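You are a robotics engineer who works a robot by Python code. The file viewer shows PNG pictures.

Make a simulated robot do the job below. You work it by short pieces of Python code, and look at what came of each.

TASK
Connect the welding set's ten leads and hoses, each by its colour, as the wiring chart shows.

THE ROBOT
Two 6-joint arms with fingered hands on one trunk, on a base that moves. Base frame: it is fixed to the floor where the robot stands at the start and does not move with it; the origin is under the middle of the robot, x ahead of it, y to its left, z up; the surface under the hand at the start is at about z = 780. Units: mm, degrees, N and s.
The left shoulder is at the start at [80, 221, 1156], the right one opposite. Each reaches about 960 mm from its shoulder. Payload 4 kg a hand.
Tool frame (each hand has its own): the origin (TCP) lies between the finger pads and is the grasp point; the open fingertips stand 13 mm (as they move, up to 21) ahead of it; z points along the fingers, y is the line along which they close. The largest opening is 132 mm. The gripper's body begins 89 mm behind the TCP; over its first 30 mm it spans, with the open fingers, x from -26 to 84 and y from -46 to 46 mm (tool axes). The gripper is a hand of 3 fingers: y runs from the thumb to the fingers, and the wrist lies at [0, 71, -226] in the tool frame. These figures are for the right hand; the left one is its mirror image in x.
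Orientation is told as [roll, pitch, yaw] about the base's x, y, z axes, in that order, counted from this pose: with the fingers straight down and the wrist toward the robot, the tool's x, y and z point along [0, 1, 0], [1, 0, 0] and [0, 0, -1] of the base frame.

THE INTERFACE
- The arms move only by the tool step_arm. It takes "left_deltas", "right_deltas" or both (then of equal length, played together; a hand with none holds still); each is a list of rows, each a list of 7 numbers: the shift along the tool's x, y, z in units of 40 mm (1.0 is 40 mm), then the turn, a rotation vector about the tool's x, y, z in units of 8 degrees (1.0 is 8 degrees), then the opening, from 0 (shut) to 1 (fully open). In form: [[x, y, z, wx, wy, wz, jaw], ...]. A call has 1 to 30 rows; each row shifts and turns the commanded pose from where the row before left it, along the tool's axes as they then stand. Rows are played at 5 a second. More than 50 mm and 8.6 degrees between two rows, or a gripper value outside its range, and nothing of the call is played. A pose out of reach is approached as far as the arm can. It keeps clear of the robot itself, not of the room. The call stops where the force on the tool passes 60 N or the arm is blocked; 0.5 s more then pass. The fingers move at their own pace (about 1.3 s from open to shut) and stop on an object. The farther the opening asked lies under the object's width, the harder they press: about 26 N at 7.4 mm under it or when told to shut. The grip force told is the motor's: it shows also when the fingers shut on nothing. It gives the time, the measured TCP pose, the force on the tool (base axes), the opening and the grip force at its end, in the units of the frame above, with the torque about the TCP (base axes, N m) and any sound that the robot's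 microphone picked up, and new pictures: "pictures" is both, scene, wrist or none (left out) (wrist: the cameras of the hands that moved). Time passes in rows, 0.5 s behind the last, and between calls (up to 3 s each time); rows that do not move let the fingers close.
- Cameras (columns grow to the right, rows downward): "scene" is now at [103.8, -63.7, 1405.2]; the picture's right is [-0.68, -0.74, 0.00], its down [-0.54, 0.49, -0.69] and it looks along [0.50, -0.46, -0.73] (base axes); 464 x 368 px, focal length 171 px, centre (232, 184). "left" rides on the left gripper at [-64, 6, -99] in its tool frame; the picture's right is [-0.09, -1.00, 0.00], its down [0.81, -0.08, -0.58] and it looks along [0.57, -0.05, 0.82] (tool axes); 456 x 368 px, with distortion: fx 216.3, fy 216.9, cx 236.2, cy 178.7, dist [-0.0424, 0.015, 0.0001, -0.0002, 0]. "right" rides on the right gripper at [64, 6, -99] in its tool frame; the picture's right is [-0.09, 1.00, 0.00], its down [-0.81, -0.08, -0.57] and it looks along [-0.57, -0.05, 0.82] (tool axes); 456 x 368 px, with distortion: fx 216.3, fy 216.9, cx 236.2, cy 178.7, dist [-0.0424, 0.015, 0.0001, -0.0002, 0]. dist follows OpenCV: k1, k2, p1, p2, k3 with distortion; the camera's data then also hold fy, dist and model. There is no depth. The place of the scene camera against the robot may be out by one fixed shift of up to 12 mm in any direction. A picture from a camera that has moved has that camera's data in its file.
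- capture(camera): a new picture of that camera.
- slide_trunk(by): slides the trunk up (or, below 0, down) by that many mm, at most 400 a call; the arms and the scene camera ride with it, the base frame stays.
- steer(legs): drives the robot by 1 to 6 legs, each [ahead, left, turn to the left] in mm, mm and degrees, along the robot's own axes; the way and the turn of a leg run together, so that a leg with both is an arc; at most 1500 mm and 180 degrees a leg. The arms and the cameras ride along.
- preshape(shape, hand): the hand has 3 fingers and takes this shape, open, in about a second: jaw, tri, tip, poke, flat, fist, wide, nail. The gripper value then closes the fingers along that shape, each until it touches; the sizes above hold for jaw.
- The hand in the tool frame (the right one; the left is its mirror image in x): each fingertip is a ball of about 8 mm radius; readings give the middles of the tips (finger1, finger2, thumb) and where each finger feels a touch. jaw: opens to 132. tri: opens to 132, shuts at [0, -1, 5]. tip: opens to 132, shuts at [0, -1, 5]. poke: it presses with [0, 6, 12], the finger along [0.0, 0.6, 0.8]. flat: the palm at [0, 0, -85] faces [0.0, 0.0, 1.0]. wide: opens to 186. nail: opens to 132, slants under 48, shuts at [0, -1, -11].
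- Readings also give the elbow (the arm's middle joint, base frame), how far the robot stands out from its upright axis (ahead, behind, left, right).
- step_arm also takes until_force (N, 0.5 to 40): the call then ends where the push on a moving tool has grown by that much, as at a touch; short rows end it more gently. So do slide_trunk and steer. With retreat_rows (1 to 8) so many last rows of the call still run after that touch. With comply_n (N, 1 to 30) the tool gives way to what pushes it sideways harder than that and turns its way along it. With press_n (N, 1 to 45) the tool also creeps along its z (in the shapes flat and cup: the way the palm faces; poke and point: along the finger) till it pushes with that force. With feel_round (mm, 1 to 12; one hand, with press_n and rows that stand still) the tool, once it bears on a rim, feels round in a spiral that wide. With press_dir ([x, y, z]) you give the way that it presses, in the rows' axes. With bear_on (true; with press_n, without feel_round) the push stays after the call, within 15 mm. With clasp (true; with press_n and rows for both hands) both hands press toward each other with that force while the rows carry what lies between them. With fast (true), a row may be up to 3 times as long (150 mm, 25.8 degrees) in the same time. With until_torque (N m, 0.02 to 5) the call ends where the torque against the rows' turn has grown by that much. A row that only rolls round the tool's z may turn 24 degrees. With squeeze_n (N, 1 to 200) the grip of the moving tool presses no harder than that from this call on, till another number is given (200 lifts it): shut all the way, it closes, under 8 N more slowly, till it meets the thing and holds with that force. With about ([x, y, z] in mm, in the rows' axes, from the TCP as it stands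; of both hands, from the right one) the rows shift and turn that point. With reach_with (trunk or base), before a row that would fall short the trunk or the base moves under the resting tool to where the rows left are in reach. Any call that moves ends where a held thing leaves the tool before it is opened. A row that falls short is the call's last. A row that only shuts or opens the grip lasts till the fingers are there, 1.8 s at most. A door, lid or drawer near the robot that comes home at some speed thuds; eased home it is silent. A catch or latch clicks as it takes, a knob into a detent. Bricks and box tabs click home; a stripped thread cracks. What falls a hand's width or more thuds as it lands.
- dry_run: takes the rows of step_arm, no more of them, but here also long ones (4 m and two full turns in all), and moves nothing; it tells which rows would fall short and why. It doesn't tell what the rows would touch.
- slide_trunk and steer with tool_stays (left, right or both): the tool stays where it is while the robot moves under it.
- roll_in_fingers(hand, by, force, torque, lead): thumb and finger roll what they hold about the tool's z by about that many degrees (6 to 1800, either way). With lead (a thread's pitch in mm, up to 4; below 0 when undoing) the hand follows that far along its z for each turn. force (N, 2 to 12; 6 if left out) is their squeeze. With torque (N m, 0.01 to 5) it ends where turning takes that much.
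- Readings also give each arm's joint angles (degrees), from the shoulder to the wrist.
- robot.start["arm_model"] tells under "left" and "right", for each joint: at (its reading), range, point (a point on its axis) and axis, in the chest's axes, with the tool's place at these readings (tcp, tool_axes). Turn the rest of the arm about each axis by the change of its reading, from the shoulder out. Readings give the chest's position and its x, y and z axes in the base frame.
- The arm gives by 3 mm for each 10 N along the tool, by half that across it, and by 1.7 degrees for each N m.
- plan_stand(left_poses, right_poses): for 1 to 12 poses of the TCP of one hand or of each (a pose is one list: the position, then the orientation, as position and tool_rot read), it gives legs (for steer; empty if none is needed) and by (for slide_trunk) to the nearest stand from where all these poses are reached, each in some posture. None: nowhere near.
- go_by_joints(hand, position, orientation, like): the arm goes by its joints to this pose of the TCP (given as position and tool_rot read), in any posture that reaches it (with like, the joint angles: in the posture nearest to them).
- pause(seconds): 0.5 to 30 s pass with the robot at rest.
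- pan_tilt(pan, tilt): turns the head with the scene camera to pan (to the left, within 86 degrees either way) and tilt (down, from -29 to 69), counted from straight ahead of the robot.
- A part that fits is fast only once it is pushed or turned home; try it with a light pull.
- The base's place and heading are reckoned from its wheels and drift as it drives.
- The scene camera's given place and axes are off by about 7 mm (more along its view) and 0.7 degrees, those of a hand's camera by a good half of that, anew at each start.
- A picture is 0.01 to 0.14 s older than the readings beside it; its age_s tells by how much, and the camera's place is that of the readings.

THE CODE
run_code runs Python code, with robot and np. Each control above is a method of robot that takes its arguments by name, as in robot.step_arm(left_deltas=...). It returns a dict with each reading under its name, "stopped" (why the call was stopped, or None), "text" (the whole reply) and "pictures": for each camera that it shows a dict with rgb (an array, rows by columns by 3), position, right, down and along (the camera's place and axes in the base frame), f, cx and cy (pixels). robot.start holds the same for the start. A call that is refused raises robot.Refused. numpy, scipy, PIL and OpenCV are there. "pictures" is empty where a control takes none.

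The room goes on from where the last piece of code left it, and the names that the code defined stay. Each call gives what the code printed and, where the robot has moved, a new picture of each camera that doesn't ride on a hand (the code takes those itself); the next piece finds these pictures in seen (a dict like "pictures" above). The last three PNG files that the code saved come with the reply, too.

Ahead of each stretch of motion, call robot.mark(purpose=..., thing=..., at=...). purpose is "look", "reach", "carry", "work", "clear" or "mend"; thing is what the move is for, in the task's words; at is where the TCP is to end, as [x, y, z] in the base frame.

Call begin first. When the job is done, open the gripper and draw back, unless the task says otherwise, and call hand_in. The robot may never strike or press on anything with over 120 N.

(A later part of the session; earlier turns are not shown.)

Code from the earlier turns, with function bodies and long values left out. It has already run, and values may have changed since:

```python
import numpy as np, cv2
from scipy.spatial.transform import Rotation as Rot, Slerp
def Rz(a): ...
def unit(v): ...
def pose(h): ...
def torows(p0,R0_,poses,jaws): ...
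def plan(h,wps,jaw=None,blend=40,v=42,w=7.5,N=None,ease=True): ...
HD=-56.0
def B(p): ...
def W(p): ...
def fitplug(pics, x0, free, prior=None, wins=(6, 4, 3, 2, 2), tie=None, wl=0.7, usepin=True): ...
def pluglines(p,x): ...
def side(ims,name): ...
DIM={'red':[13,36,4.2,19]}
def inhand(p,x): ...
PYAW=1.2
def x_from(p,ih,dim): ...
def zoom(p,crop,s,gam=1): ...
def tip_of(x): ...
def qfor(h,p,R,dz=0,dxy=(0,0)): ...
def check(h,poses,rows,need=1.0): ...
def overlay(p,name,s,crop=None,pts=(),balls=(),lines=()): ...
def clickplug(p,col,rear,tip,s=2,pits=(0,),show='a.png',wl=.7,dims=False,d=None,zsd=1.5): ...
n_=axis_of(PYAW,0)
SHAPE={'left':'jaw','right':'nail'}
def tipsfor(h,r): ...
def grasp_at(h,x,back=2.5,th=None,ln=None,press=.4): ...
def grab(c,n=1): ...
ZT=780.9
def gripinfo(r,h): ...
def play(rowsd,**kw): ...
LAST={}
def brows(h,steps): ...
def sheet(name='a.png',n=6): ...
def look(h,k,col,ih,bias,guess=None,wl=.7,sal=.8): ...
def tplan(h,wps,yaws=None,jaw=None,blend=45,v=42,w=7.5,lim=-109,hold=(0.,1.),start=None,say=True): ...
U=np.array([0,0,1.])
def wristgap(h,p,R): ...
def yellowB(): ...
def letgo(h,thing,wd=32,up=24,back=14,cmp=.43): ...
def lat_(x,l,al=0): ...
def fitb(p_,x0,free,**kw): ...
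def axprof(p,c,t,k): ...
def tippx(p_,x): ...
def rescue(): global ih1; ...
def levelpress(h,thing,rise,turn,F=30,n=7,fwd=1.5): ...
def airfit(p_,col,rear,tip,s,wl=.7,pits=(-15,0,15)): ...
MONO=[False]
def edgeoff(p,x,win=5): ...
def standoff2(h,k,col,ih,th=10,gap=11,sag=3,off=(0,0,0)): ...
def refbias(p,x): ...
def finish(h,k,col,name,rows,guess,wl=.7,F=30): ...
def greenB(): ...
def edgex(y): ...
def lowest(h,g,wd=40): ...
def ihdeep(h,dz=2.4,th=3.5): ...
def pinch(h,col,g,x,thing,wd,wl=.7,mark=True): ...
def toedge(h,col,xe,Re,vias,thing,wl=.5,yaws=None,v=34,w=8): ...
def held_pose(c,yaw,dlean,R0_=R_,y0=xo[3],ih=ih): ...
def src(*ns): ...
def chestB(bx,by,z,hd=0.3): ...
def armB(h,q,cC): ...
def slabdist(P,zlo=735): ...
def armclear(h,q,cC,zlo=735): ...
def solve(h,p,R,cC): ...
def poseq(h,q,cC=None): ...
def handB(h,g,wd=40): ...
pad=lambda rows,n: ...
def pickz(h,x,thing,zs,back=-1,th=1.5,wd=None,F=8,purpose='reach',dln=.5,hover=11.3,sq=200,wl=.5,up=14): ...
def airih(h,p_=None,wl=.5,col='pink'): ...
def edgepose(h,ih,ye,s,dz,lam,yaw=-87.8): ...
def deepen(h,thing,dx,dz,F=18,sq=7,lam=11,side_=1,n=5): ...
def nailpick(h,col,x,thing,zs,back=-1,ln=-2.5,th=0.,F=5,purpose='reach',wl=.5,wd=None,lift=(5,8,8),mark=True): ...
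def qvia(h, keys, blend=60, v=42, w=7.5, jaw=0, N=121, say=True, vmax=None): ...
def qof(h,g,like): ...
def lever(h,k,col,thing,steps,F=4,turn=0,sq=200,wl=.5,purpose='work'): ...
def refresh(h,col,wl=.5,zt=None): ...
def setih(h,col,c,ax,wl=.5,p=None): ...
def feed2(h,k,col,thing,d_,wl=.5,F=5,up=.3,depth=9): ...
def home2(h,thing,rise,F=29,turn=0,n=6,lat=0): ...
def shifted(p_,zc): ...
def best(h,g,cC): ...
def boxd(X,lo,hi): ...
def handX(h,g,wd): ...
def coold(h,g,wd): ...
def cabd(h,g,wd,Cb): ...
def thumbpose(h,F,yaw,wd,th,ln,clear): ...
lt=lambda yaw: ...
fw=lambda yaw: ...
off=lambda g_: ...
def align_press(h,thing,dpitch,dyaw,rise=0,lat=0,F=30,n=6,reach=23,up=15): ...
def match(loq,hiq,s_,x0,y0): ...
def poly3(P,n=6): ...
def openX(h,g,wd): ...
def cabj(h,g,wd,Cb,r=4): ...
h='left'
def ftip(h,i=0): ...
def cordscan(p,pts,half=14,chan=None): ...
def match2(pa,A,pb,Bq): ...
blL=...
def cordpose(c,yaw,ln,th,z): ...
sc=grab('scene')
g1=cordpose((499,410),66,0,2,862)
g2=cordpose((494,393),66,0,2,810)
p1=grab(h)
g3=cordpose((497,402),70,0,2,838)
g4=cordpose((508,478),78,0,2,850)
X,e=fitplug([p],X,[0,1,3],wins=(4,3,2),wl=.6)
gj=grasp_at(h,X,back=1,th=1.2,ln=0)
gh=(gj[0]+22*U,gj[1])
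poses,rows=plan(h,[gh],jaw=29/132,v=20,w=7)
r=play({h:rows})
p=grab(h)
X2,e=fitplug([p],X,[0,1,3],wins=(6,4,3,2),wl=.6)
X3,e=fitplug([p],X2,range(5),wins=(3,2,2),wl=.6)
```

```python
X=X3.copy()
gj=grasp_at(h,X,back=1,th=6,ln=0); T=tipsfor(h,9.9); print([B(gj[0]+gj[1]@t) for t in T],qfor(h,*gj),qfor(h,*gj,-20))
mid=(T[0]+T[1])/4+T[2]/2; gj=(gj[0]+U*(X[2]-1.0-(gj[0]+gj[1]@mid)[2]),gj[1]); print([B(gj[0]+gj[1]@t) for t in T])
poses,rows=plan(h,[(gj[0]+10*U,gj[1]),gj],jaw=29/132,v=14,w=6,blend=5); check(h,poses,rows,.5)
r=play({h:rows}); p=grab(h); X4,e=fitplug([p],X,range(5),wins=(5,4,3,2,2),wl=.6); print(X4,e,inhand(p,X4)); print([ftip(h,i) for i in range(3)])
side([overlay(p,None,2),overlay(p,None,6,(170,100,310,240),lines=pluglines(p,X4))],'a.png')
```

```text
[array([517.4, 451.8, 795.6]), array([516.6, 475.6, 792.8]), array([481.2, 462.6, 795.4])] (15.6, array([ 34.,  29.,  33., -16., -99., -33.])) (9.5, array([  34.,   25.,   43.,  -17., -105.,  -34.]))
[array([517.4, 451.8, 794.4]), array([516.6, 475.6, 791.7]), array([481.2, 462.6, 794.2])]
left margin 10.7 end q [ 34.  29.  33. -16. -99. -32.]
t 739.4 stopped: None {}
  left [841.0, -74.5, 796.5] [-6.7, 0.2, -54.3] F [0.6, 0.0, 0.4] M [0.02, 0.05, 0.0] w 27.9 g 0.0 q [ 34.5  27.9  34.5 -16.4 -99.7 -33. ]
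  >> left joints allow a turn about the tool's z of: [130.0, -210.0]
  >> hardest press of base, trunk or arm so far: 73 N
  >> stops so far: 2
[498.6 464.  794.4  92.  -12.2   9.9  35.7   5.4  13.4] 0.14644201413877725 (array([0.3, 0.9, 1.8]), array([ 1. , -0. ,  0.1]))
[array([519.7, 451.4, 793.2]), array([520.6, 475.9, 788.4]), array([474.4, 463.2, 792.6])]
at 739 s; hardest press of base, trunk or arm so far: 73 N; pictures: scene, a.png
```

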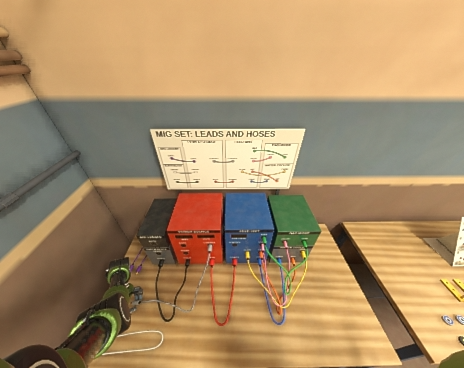

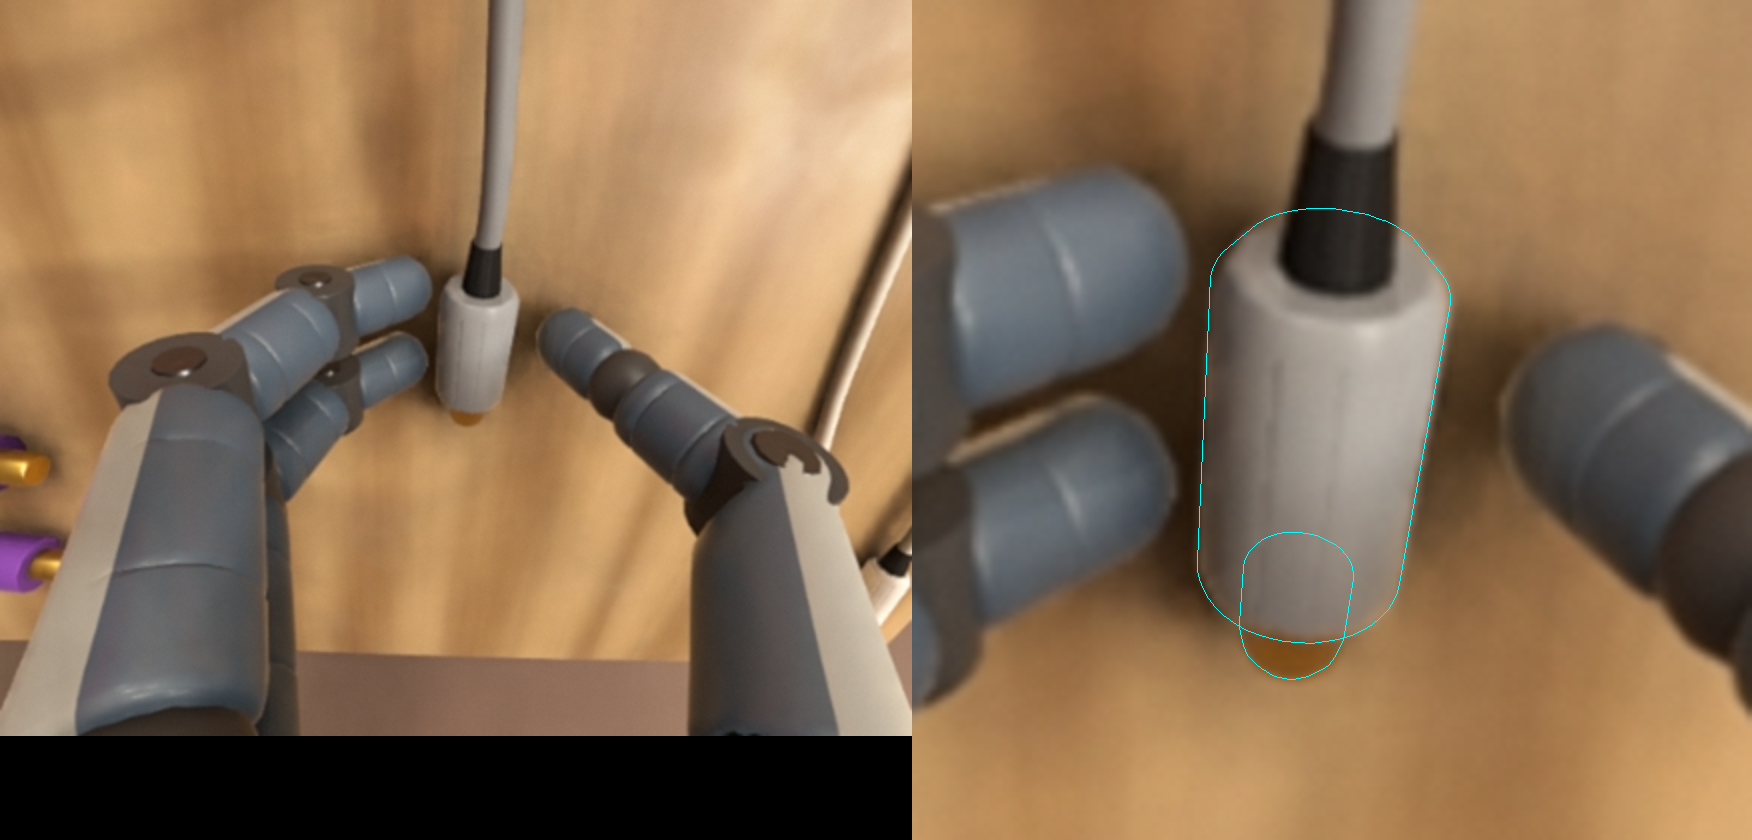

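```python
rows=brows(h,[(1,-.6,.7,24),(0,0,0,0),(0,0,0,0)])
r=play({h:rows},squeeze_n=200); gripinfo(r,h); p=grab(h)
xo,e=fitplug([p],X4,range(5),wins=(6,5,3,2,2),wl=.5); ih=inhand(p,xo); print('gripped',xo[:5],'err %.2f'%e,ih[0],ih[1]*100)
LAST.clear(); LAST.update(pics=[(p,pluglines(p,xo))],ih=ih,ih1=ih,xo=xo,bias=refbias(p,xo))
side([overlay(p,None,2),overlay(p,None,6,(170,100,310,240),lines=pluglines(p,xo))],'a.png')
k='fCONTROL'; thing='grey lead plug to feed unit CONTROL'
g,ihg=standoff2(h,k,'grey',ih,th=6.5,gap=11,sag=3,off=(0,-1.5,0)); print(B(g[0]),qfor(h,*g),qfor(h,*g,20),qfor(h,*g,40))
poses,rows=tplan(h,[(W([498,440,900]),None),(W([520,260,1020]),None),(W([580,60,1045]),None),(g[0]-n_*40+22*U,None),g],jaw=0,blend=[60,80,70,25],v=38,lim=-110); check(h,poses,rows,.5)
for q_ in poses: print(B(q_[0]).round(0),np.round(wristgap(h,*q_)))
```

```text
t 741.7 stopped: None {}
  left [839.9, -78.7, 798.2] [-6.6, 0.0, -54.2] F [0.1, 0.2, 0.5] M [-0.04, 0.0, 0.01] w 17.2 g 26.0 q [  34.3   27.6   35.3  -16.3 -100.2  -32.9]
  >> left_mean force: [-0.16, 0.05, 0.32]
  >> left_touch: [[-11.2, 10.2, 4.6], [10.4, 9.6, 3.5], [-0.1, -8.4, 2.9]]
  >> right_mean force: [0.17, 0.04, 0.09]
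  >> left joints allow a turn about the tool's z of: [130.0, -210.0]
  >> hardest press of base, trunk or arm so far: 73 N
  >> stops so far: 2
  t 741.7 width 17.2 tips [[-12.2, 16.2, 4.7], [12.0, 15.3, 4.7], [-0.5, -15.2, 3.1]] touch [[-11.2, 10.2, 4.6], [10.4, 9.6, 3.5], [-0.1, -8.4, 2.9]] F [-0.1  0.2  0.5] M [-2. -3.  1.]
gripped [498.8 462.  795.9  94.  -10.8] err 0.11 [ 1.1 -0.6  2. ] [99.7 -3.8  7.1]
  bias [2.2 1.1]
[670.8 -25.9 979.7] (7.6, array([ -33.,   32.,   60.,  -38., -107.,  -62.])) (10.5, array([ -33.,   32.,   56.,  -38., -104.,  -60.])) (13.6, array([ -33.,   33.,   51.,  -37., -101.,  -57.]))
  max tilt 32 left margin 5.1 end q [ -33.   32.   60.  -38. -107.  -62.]
[499. 457. 817.] [  78. 1044.]
[499. 450. 851.] [  99. 1084.]
[499. 439. 881.] [ 121. 1115.]
[501. 417. 911.] [ 140. 1145.]
[504. 388. 934.] [ 156. 1166.]
[508. 357. 955.] [ 172. 1184.]
[512. 326. 976.] [ 186. 1202.]
[517. 294. 995.] [ 200. 1218.]
[ 523.  260. 1010.] [ 209. 1231.]
[ 532.  225. 1022.] [ 212. 1241.]
[ 541.  189. 1029.] [ 211. 1247.]
[ 552.  153. 1033.] [ 204. 1250.]
[ 563.  117. 1038.] [ 197. 1252.]
[ 575.   82. 1039.] [ 187. 1252.]
[ 590.   47. 1034.] [ 169. 1249.]
[ 606.   16. 1023.] [ 140. 1243.]
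[ 624.  -13. 1008.] [ 106. 1231.]
[645. -26. 994.] [  67. 1219.]
[662. -26. 984.] [  32. 1209.]
[671. -26. 980.] [  15. 1204.]
at 742 s; hardest press of base, trunk or arm so far: 73 N; pictures: scene, a.png
```

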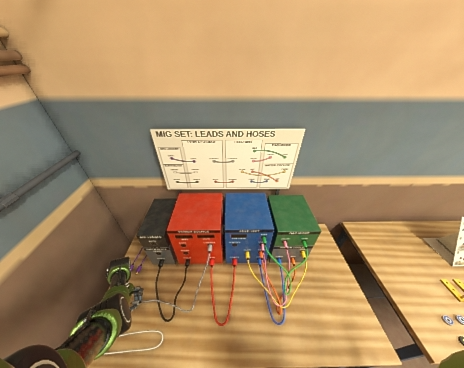

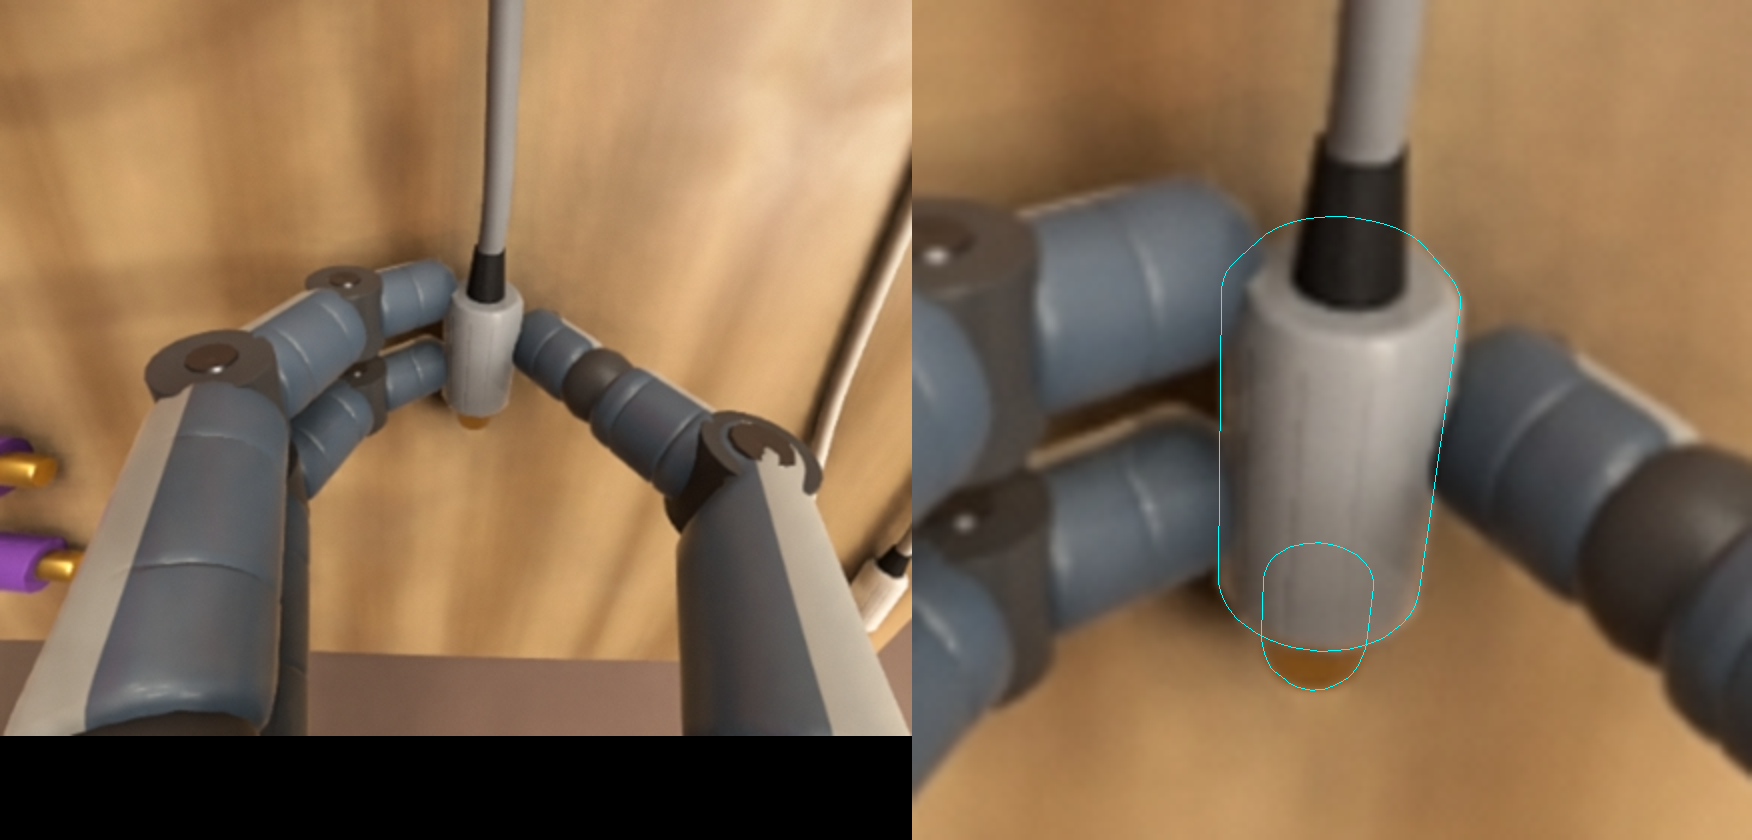

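```python
poses,rows=tplan(h,[(W([499,440,885]),None),(W([525,260,985]),None),(W([585,70,1018]),None),(g[0]-n_*42+14*U,None),g],jaw=0,blend=[60,80,70,25],v=36,lim=-110); check(h,poses,rows,.5)
d=robot.dry_run(left_deltas=rows); print(d['text'][:400])
robot.mark(purpose='carry',thing=thing,at=g[0].round().tolist())
r=play({h:rows}); gripinfo(r,h)
o=look(h,k,'grey',LAST['ih'],LAST['bias'],ihg,.5); p=o[0]
sc=grab('scene'); side([overlay(p,None,2,lines=LAST['pics'][-1][1]),zoom(sc,(140,220,290,358),6,.8)],'a.png'); sheet('b.png',n=2)
```

```text
max tilt 28 left margin 5.2 end q [ -33.   32.   60.  -38. -107.  -62.]
every row is in reach
left fingertips at the last pose, as now bent (base frame): [[513.0, -492.0, 975.0], [527.0, -511.0, 978.0], [545.0, -484.0, 978.0]]
t 747.0 stopped: None {}
  left [532.7, -493.2, 981.9] [6.8, 0.1, -146.0] F [0.2, 0.0, 0.3] M [-0.02, 0.03, 0.0] w 16.5 g 18.2 q [ -32.6   30.8   62.6  -38.5 -107.9  -62.9]
  >> left_touch: [[-9.0, 10.4, 3.9], [10.9, 9.3, 5.0], [0.8, -8.8, 3.5]]
  >> left joints allow a turn about the tool's z of: [110.0, -10.0]
  >> hardest press of base, trunk or arm so far: 73 N
  >> stops so far: 2
  t 747.0 width 16.5 tips [[-12.2, 14.9, 3.5], [11.5, 13.8, 4.7], [-0.5, -15.2, 3.1]] touch [[-9.0, 10.4, 3.9], [10.9, 9.3, 5.0], [0.8, -8.8, 3.5]] F [0.1 0.2 0.3] M [-4.  0.  0.]
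  held [673.5 -26.1 983.9   9.6   2.8] err 0.24 tip [704.3 -20.9 985.4] in hand [ 1.4 -0.  -1.7] dpitch 0.2 res [ 0.   0.1  0.3 -1.4  0. ]
  socket [714.7 -23.3 980.5] ring err 0.08 n 71 to go [10.5 -2.4 -4.9]
at 747 s; hardest press of base, trunk or arm so far: 73 N; pictures: scene, a.png, b.png
```

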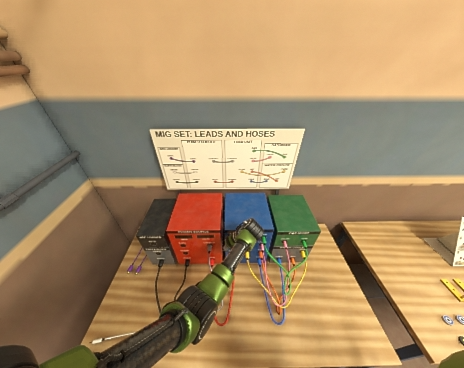

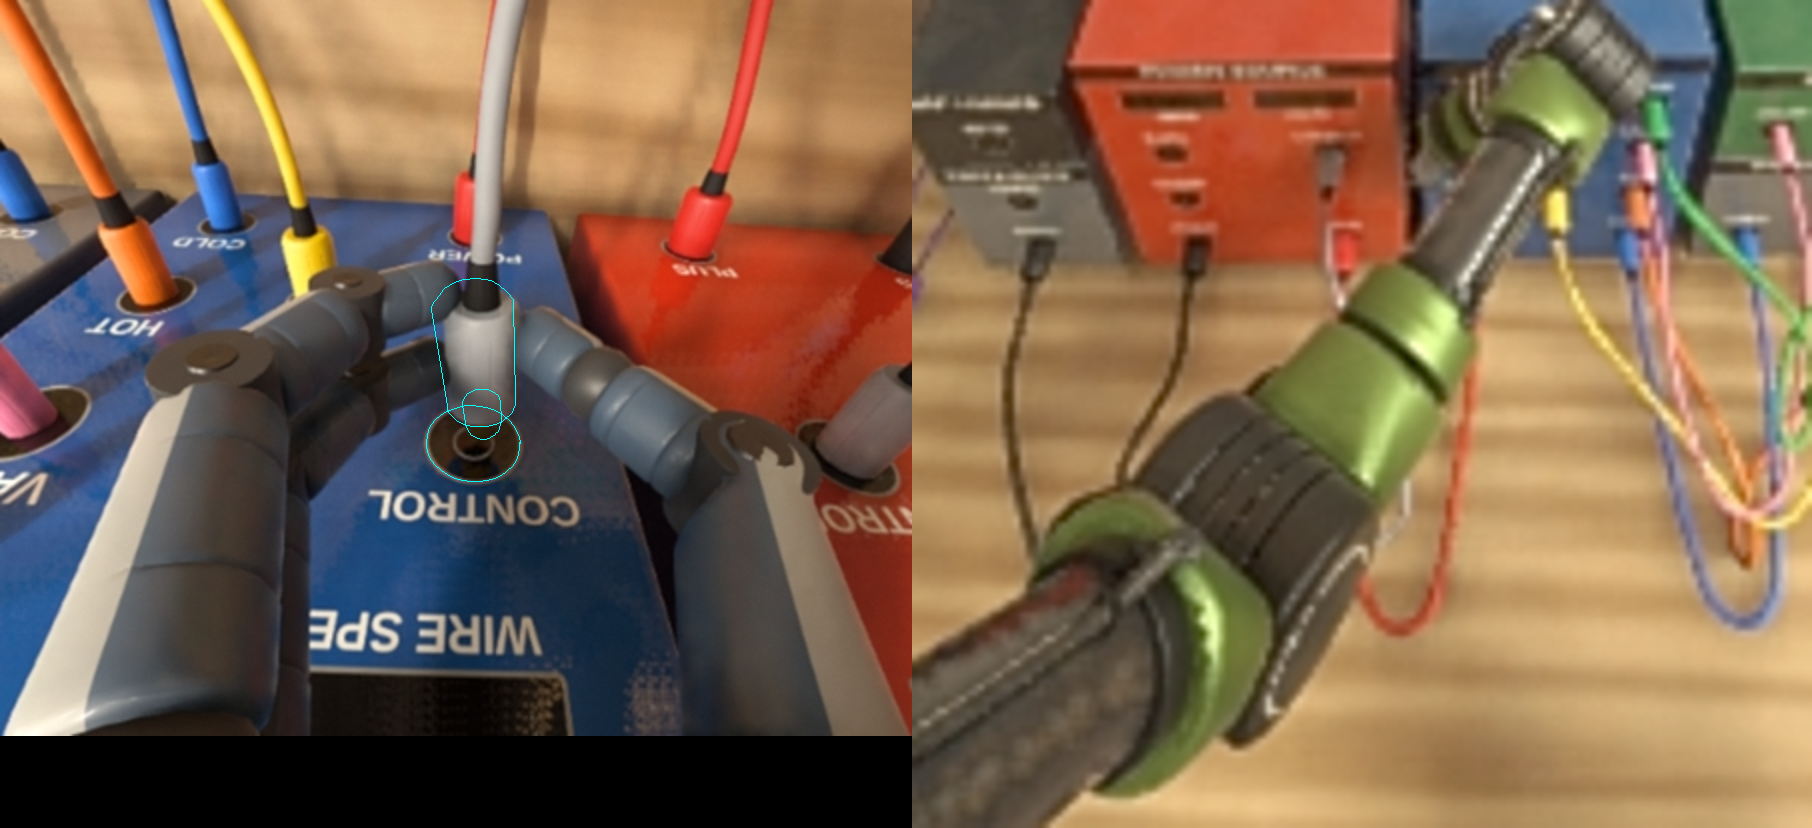

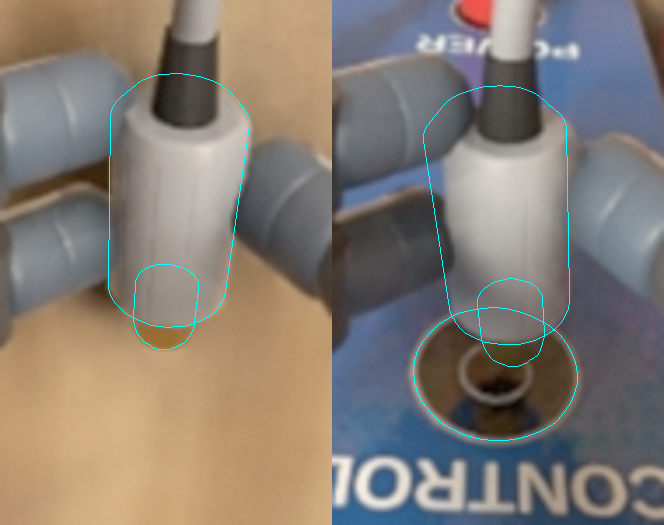

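```python
p=grab(h,2); best=None
for cx in (3,5,7):
    for dz in (0.,.07):
        x0=x_from(p,(np.array([cx,-.8,2.5]),unit(np.array([1,-.05,dz]))),DIM['grey']); xf,e=fitplug([p],x0,range(5),wins=(4,3,2,2),prior={2:.2},wl=.5); i_=inhand(p,xf); print(xf[:5],'%.2f'%e,i_[0],i_[1]*100)
        if best is None or e<best[0]: best=(e,xf)
xf=best[1]
side([overlay(p,None,9,(200,125,280,250),lines=pluglines(p,xf)),zoom(p,(200,125,280,250),9,.6)],'a.png')
```

```text
[677.8 -24.8 979.8   5.8   5.8] 0.16 [ 5.  -1.6  2.8] [ 99.5 -10.3   1.4]
[677.7 -24.8 979.9   5.7   4.6] 0.13 [ 5.  -1.6  2.8] [ 99.4 -10.2   3.6]
[679.  -24.8 977.8   6.2  12.4] 0.24 [ 6.1 -1.6  5. ] [ 98.9 -10.8 -10. ]
[677.6 -24.8 980.1   5.8   4.7] 0.16 [ 4.9 -1.6  2.6] [ 99.4 -10.4   3.4]
[682.4 -24.3 973.6   0.3  33.1] 0.53 [ 9.  -2.1  9.6] [ 89.6  -0.7 -44.5]
[679.3 -24.7 977.3   6.7  14.4] 0.23 [ 6.3 -1.6  5.5] [ 98.4 -11.5 -13.5]
at 747 s; hardest press of base, trunk or arm so far: 73 N; pictures: a.png
```

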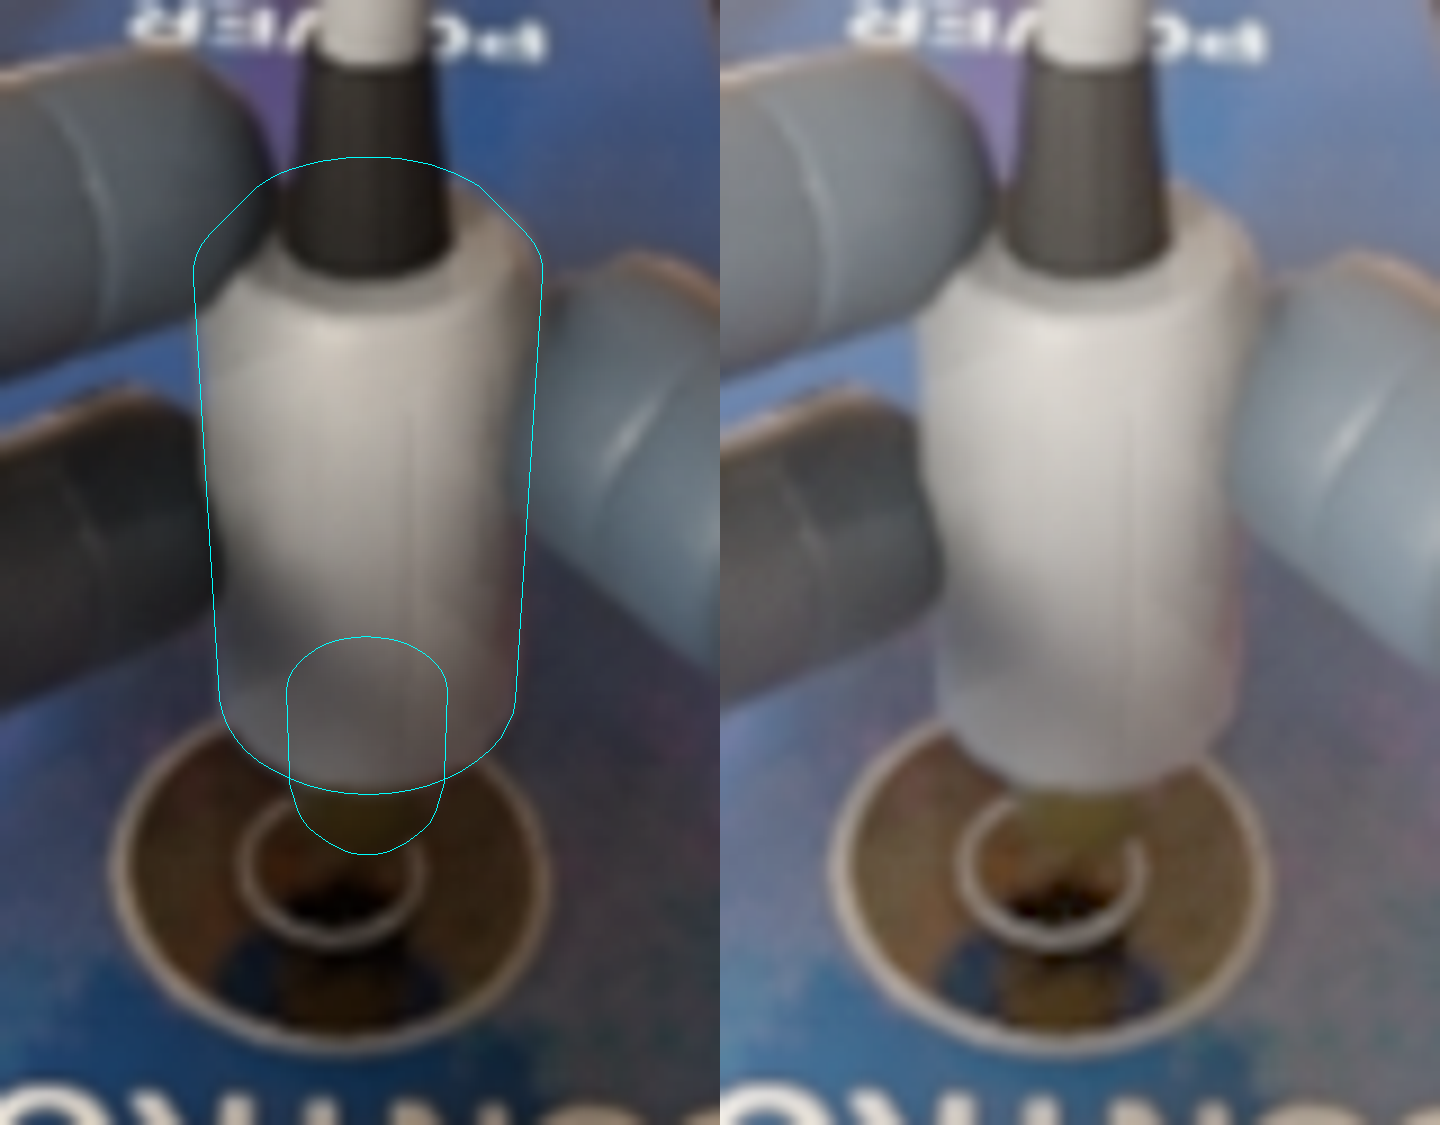

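```python
LAST['ih']=LAST['ih1']=inhand(p,xf); LAST['bias']=refbias(p,xf)
o=look(h,k,'grey',LAST['ih'],LAST['bias'],LAST['ih1'],.5); x=o[1]; dB=o[4]
def feed3(h,k,col,thing,x,dB,dyaw,dpitch,F=5,up=.2,depth=9,wl=.5):
    p0,R_=pose(h); tip=W(tip_of(x)); ax=np.cross(U,n_); Rr=Rz(dyaw)@Rot.from_rotvec(-ax*np.radians(dpitch)).as_matrix(); nb=Rz(-HD)@n_; L=dB@nb; lat=dB-L*nb+[0,0,up]
    a=max(L-3.5,0); p1=tip+Rr@(p0-tip)+Rz(HD)@(lat+nb*a); rest=L+depth-a
    poses=[(p1+n_*rest*f_,Rr@R_) for f_ in (0,.2,.45,.7,1)]; rows=torows(p0,R_,poses,[0]*5)
    robot.mark(purpose='carry',thing=thing,at=poses[-1][0].round().tolist()); r=play({h:rows},until_force=F); gripinfo(r,h); print('  went',Rz(-HD)@(pose(h)[0]-p0))
    o=look(h,k,col,LAST['ih'],LAST['bias'],LAST['ih1'],wl); p=o[0]
    side([overlay(p,None,8,(195,135,280,265),lines=LAST['pics'][-1][1][:2]),zoom(p,(205,185,265,255),12,.55)],'a.png'); return r,o
if o[5]: r,o=feed3(h,k,'grey',thing,x,dB,PYAW-x[3],-1.5)
```

```text
bias [1.1 1. ]
  held [677.9 -25.  979.8   5.7   4.6] err 0.13 tip [708.9 -21.9 982.4] in hand [ 5.1 -1.6  2.9] dpitch 0.1 res [ 0.   0.   0.1 -0.4  0. ]
  socket [714.8 -23.8 980.7] ring err 0.08 n 72 to go [ 5.9 -1.9 -1.7]
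t 748.6 stopped: stopped in row 5 (left hand): the force on the tool changed by as much as was asked; the commanded pose now lies on the row's line, as far along as the tool got {}
  left [539.0, -498.7, 979.5] [5.2, 0.1, -149.4] F [-0.9, 1.5, 0.6] M [-0.01, -0.01, -0.04] w 16.5 g 23.9 q [ -32.    32.3   59.8  -38.6 -105.6  -66.3]
  >> left_touch: [[-8.6, 10.8, 4.6], [10.2, 9.0, 4.4], [0.7, -9.1, 3.8]]
  >> left joints allow a turn about the tool's z of: [100.0, -20.0]
  >> hardest press of base, trunk or arm so far: 73 N
  >> stops so far: 2
  >> stopped in row 5 (left hand): the force on the tool changed by as much as was asked; the commanded pose now lies on the row's line, as far along as the tool got
  t 748.6 width 16.5 tips [[-12.2, 14.9, 3.5], [11.5, 13.8, 4.7], [-0.5, -15.2, 3.1]] touch [[-8.6, 10.8, 4.6], [10.2, 9.0, 4.4], [0.7, -9.1, 3.8]] F [-1.7  0.1  0.6] M [ 0. -1. -4.]
  went [ 7.6  3.2 -2.6]
  held [685.9 -23.1 977.7   2.4   4.1] err 0.15 tip [717.  -21.8 980. ] in hand [ 5.1 -1.4  2.8] dpitch 1.0 res [ 0.   0.   0.1 -0.4  0.1]
  socket [715.4 -22.2 980.7] ring err 0.09 n 69 to go [-1.7 -0.4  0.8]
at 749 s; hardest press of base, trunk or arm so far: 73 N; pictures: scene, a.png
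```

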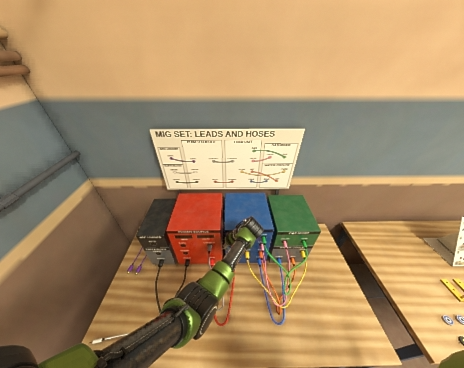

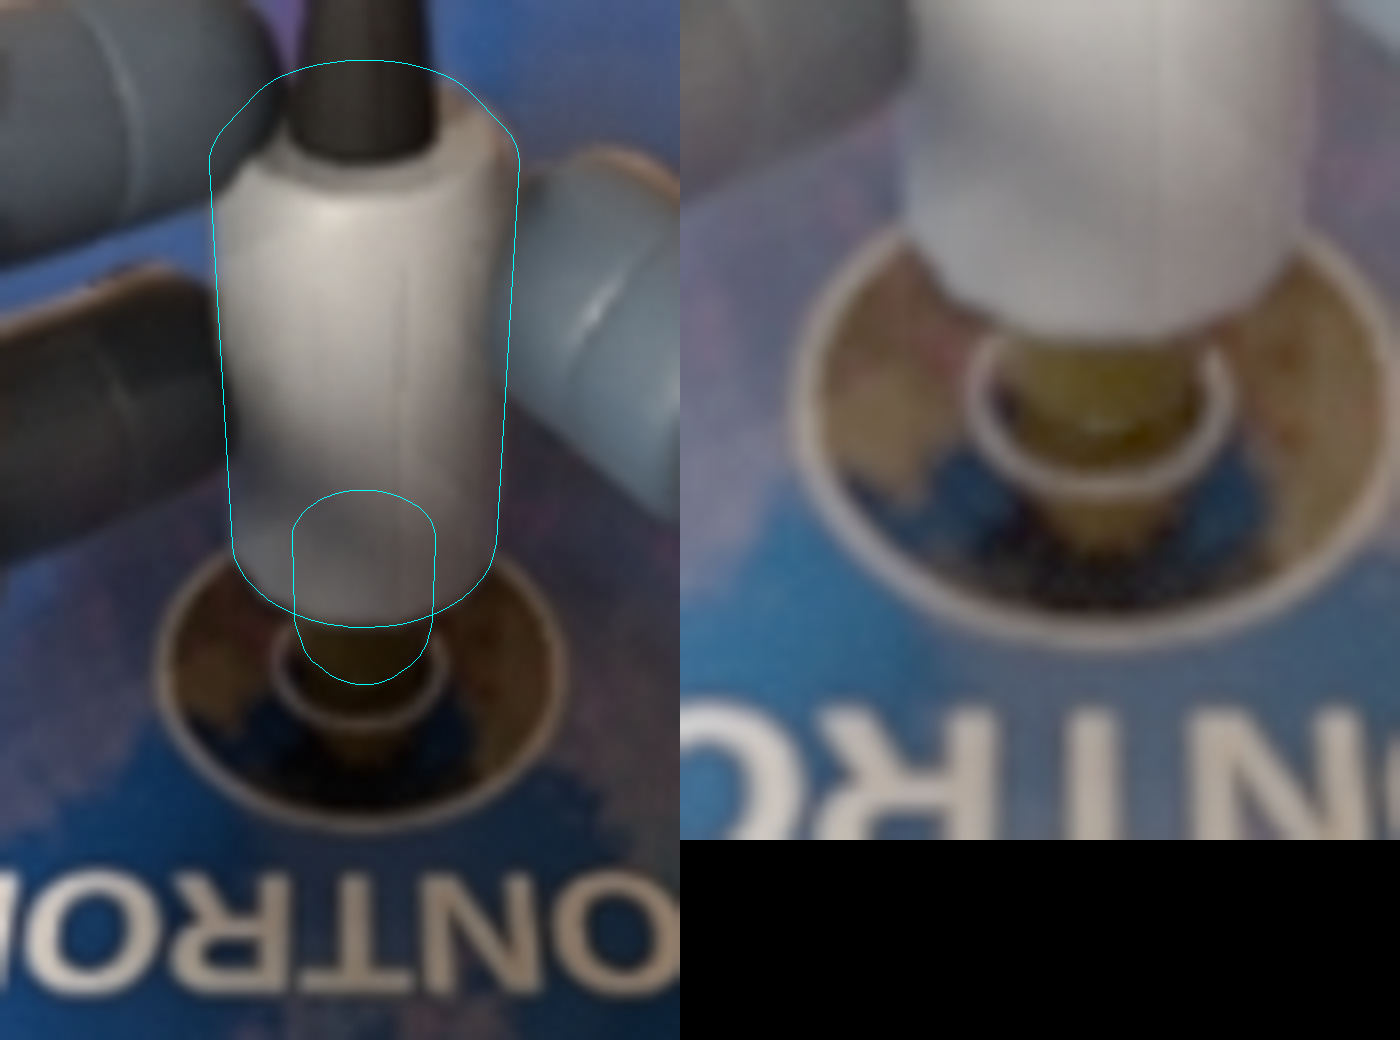

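```python
r,o=lever(h,k,'grey',thing,[(0,-.3,1.2),(0,0,.7),(0,0,.7),(0,0,.6)],F=5); sheet(n=3)
```

```text
t 750.2 stopped: None {}
  left [539.0, -502.9, 983.6] [5.2, 0.1, -149.4] F [-1.8, 0.6, -1.7] M [0.04, -0.01, 0.01] w 16.1 g 18.4 q [ -31.9   32.7   59.8  -38.7 -105.8  -66.6]
  >> left_touch: [[-8.9, 10.6, 3.8], [11.5, 8.7, 5.2], [0.7, -8.5, 3.9]]
  >> left joints allow a turn about the tool's z of: [100.0, -20.0]
  >> hardest press of base, trunk or arm so far: 73 N
  >> stops so far: 2
  t 750.2 width 16.1 tips [[-12.2, 13.7, 4.1], [11.5, 13.8, 4.7], [-0.5, -15.2, 3.1]] touch [[-8.9, 10.6, 3.8], [11.5, 8.7, 5.2], [0.7, -8.5, 3.9]] F [-1.5 -1.2 -1.7] M [3. 3. 1.]
  went [ 3.1 -1.5  3.5] None
  held [687.6 -23.6 981.1   1.7   1.4] err 0.19 tip [718.9 -22.7 981.8] in hand [ 5.1 -1.6  3.3] dpitch -1.7 res [ 0.   0.   0.1 -0.3 -0.1]
  socket [715.1 -22.5 980.5] ring err 0.10 n 67 to go [-3.8  0.2 -1.3]
at 750 s; hardest press of base, trunk or arm so far: 73 N; pictures: scene, a.png
```

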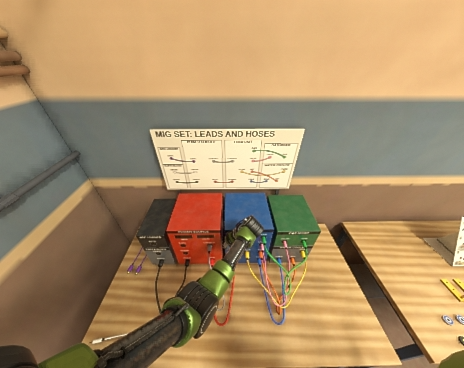

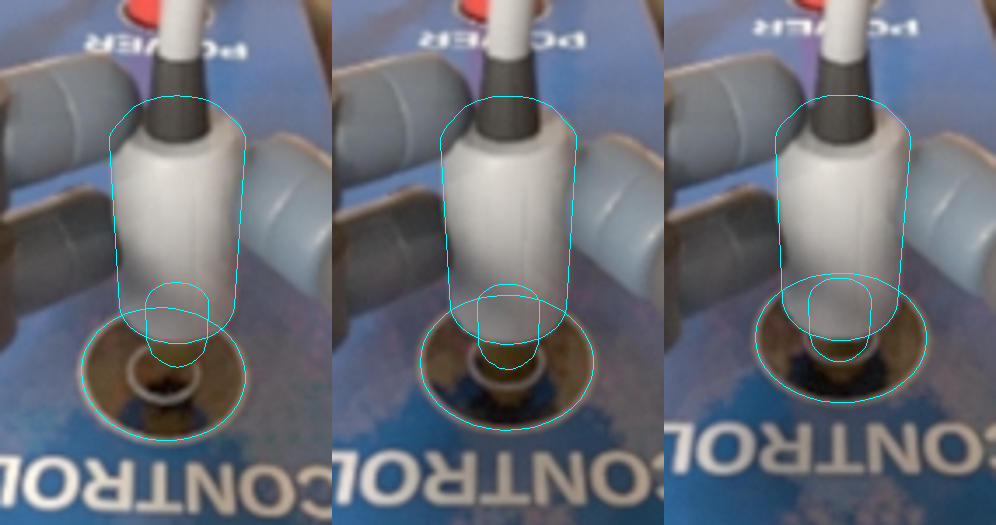

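```python
r=home2(h,thing,-.8,F=27,n=9)
```

```text
t 752.1 stopped: None {'heard': 'snap'}
  left [545.2, -510.0, 984.4] [4.4, 0.2, -149.7] F [-13.7, 19.8, -0.5] M [0.09, 0.08, -0.07] w 16.4 g 25.5 q [ -31.    36.    53.9  -38.2 -103.8  -66.3]
  >> left_mean force: [-9.34, 13.14, 0.1]
  >> left_touch: [[-10.2, 9.9, 4.0], [11.3, 8.9, 5.3], [0.9, -8.9, 3.3]]
  >> right_mean force: [-0.06, 0.05, -0.04]
  >> left joints allow a turn about the tool's z of: [100.0, -240.0]
  >> heard: snap
  >> hardest press of base, trunk or arm so far: 73 N
  >> stops so far: 2
  t 752.1 width 16.4 tips [[-11.6, 15.1, 3.7], [11.5, 13.8, 4.7], [-0.5, -15.2, 3.1]] touch [[-10.2, 9.9, 4.0], [11.3, 8.9, 5.3], [0.9, -8.9, 3.3]] F [-24.1  -0.3  -0.5] M [-2. 12. -7.]
  went [10.8  0.4  0.5] snap
t 753.2 stopped: None {}
  left [544.8, -509.3, 983.7] [5.4, 0.3, -149.4] F [1.3, -3.5, 1.8] M [-0.01, 0.03, -0.07] w 16.4 g 26.4 q [ -31.5   34.    57.6  -38.8 -104.8  -66.2]
  >> left_touch: [[-9.4, 9.9, 4.2], [11.2, 10.2, 4.5], [1.3, -9.0, 2.3]]
  >> left joints allow a turn about the tool's z of: [100.0, -30.0]
  >> hardest press of base, trunk or arm so far: 73 N
  >> stops so far: 2
  pull: commanded 16.0, went [-1.1  0.3 -0.4] F [ 3.6 -0.9  1.8] width 16.4
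at 753 s; hardest press of base, trunk or arm so far: 73 N; pictures: scene, a.png
```

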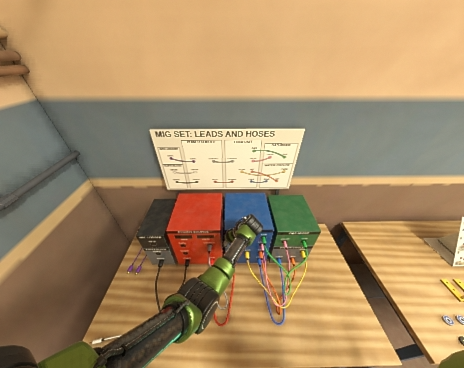

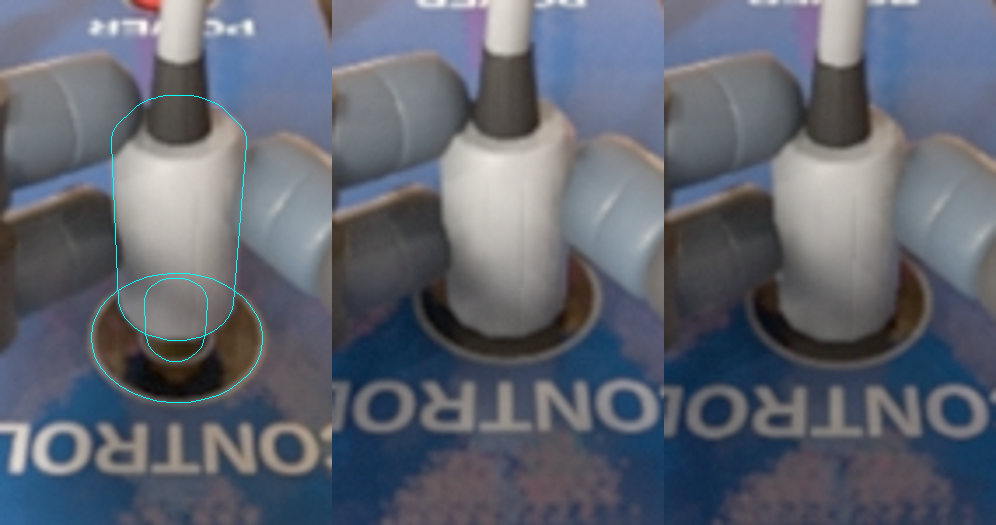

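```python
r=letgo(h,thing,wd=36,up=26,back=22)
print(DIM)
sc=grab('scene'); zoom(sc,(70,220,270,368),6,.9).save('a.png')
MONO[0]=True
xw=clickplug(p1,'white',(858,512),(865,556),2,d=[8.3,30,2.6,12],dims=True,wl=.5,show='b.png')
```

```text
t 755.2 stopped: None {}
  left [528.9, -486.5, 1007.8] [5.2, 0.3, -149.4] F [-0.6, -0.4, 0.2] M [0.0, -0.01, 0.03] w 35.2 g 0.0 q [ -32.9   29.8   68.5  -39.9 -111.1  -69.5]
  >> left joints allow a turn about the tool's z of: [100.0, -10.0]
  >> hardest press of base, trunk or arm so far: 73 N
  >> stops so far: 2
{'red': [12.6, 34.5, 4.1, 19.2], 'black': [12.6, 34.5, 4.1, 19.2], 'blue': [8.92, 35, 3.35, 15.9], 'orange': [8.9, 35, 3.45, 16.1], 'yellow': [9.8, 34.5, 5.4, 13.5], 'pink': [6.9, 34.9, 1.9, 15.6], 'green': [8.3, 35, 2.7, 16], 'grey': [9.9, 35.7, 5.4, 13.4], 'purple': [9.4, 35, 4.6, 15]}
white [357.4 569.1 789.2 101.8   0.    6.9  30.9   2.6  12. ] err 0.12 click length 47.2
at 755 s; hardest press of base, trunk or arm so far: 73 N; pictures: scene, a.png, b.png
```

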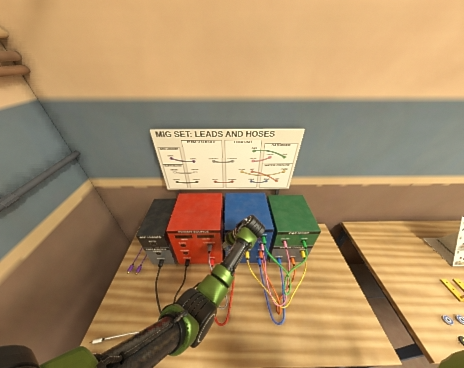

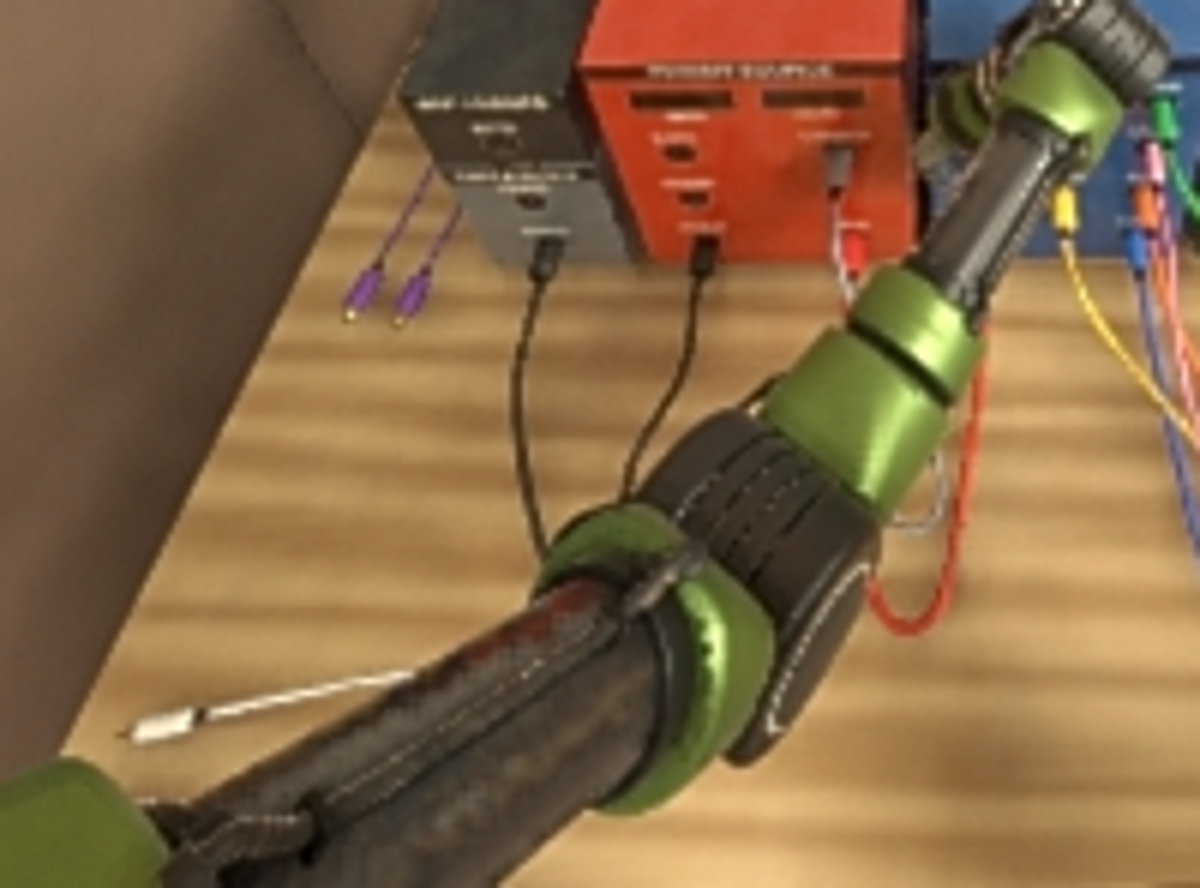

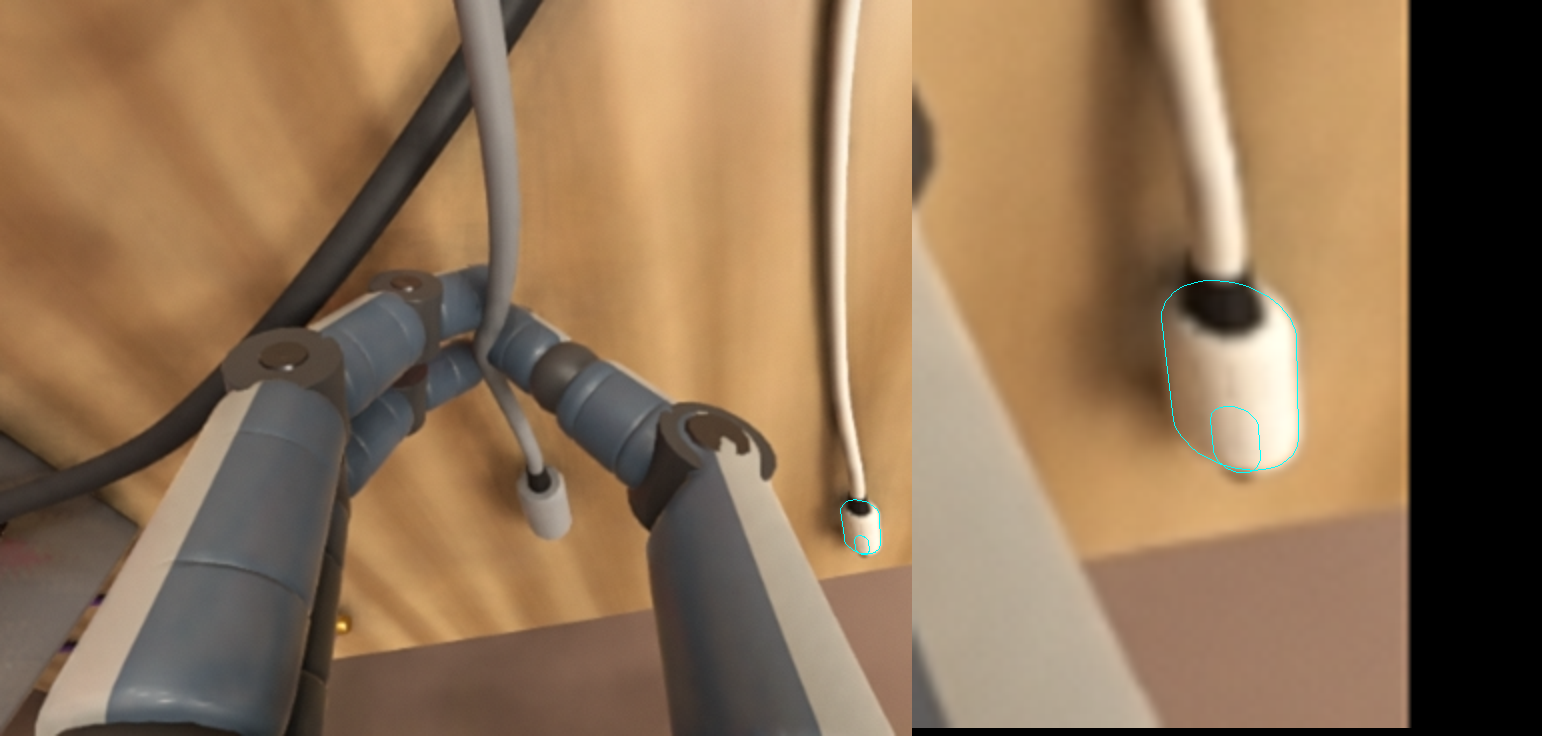

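```python
DIM['white']=[7.0,35,1.9,15.6]
XW=np.r_[357,571,ZT+7,100,0,DIM['white']]
SHAPE[h]='nail'; gn=grasp_at(h,XW,back=-.5,th=1.2,ln=-2.6); SHAPE[h]='jaw'
print(B(gn[0]),qfor(h,*gn),qfor(h,*gn,20),qfor(h,*gn,40))
gh=(gn[0]+48*U,gn[1]); print(qfor(h,*gh),qfor(h,*gh,20))
poses,rows=tplan(h,[(W([600,30,1035]),None),(W([430,380,960]),None),gh],jaw=.6,blend=[60,120],v=44,lim=-110); check(h,poses,rows,.5)
print([B(q_[0]).round(0).tolist() for q_ in poses])
d=robot.dry_run(left_deltas=rows); print(d['text'][:400])
```

```text
[356.4 571.4 778.9] (21.1, array([ 53.,  23.,  38., -29., -94., -37.])) (13.1, array([ 53.,  29.,  23., -29., -86., -32.])) (-99, None)
(10.2, array([  53.,   17.,   57.,  -30., -105.,  -43.])) (14.2, array([  53.,   19.,   50.,  -29., -101.,  -41.]))
  max tilt 26 left margin 4.7 end q [  53.   17.   57.  -30. -105.  -43.]
[[659.0, -20.0, 1010.0], [644.0, -7.0, 1016.0], [621.0, 13.0, 1025.0], [595.0, 46.0, 1029.0], [574.0, 83.0, 1024.0], [555.0, 122.0, 1015.0], [536.0, 161.0, 1007.0], [518.0, 200.0, 999.0], [499.0, 238.0, 990.0], [480.0, 277.0, 982.0], [462.0, 315.0, 972.0], [445.0, 352.0, 959.0], [429.0, 389.0, 944.0], [413.0, 426.0, 925.0], [399.0, 461.0, 903.0], [386.0, 495.0, 880.0], [373.0, 528.0, 857.0], [362.0, 558.0, 836.0], [356.0, 571.0, 827.0]]
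every row is in reach
left fingertips at the last pose, as now bent (base frame): [[861.0, 73.0, 820.0], [878.0, 89.0, 820.0], [833.0, 119.0, 823.0]]
at 755 s; hardest press of base, trunk or arm so far: 73 N; pictures: scene
```

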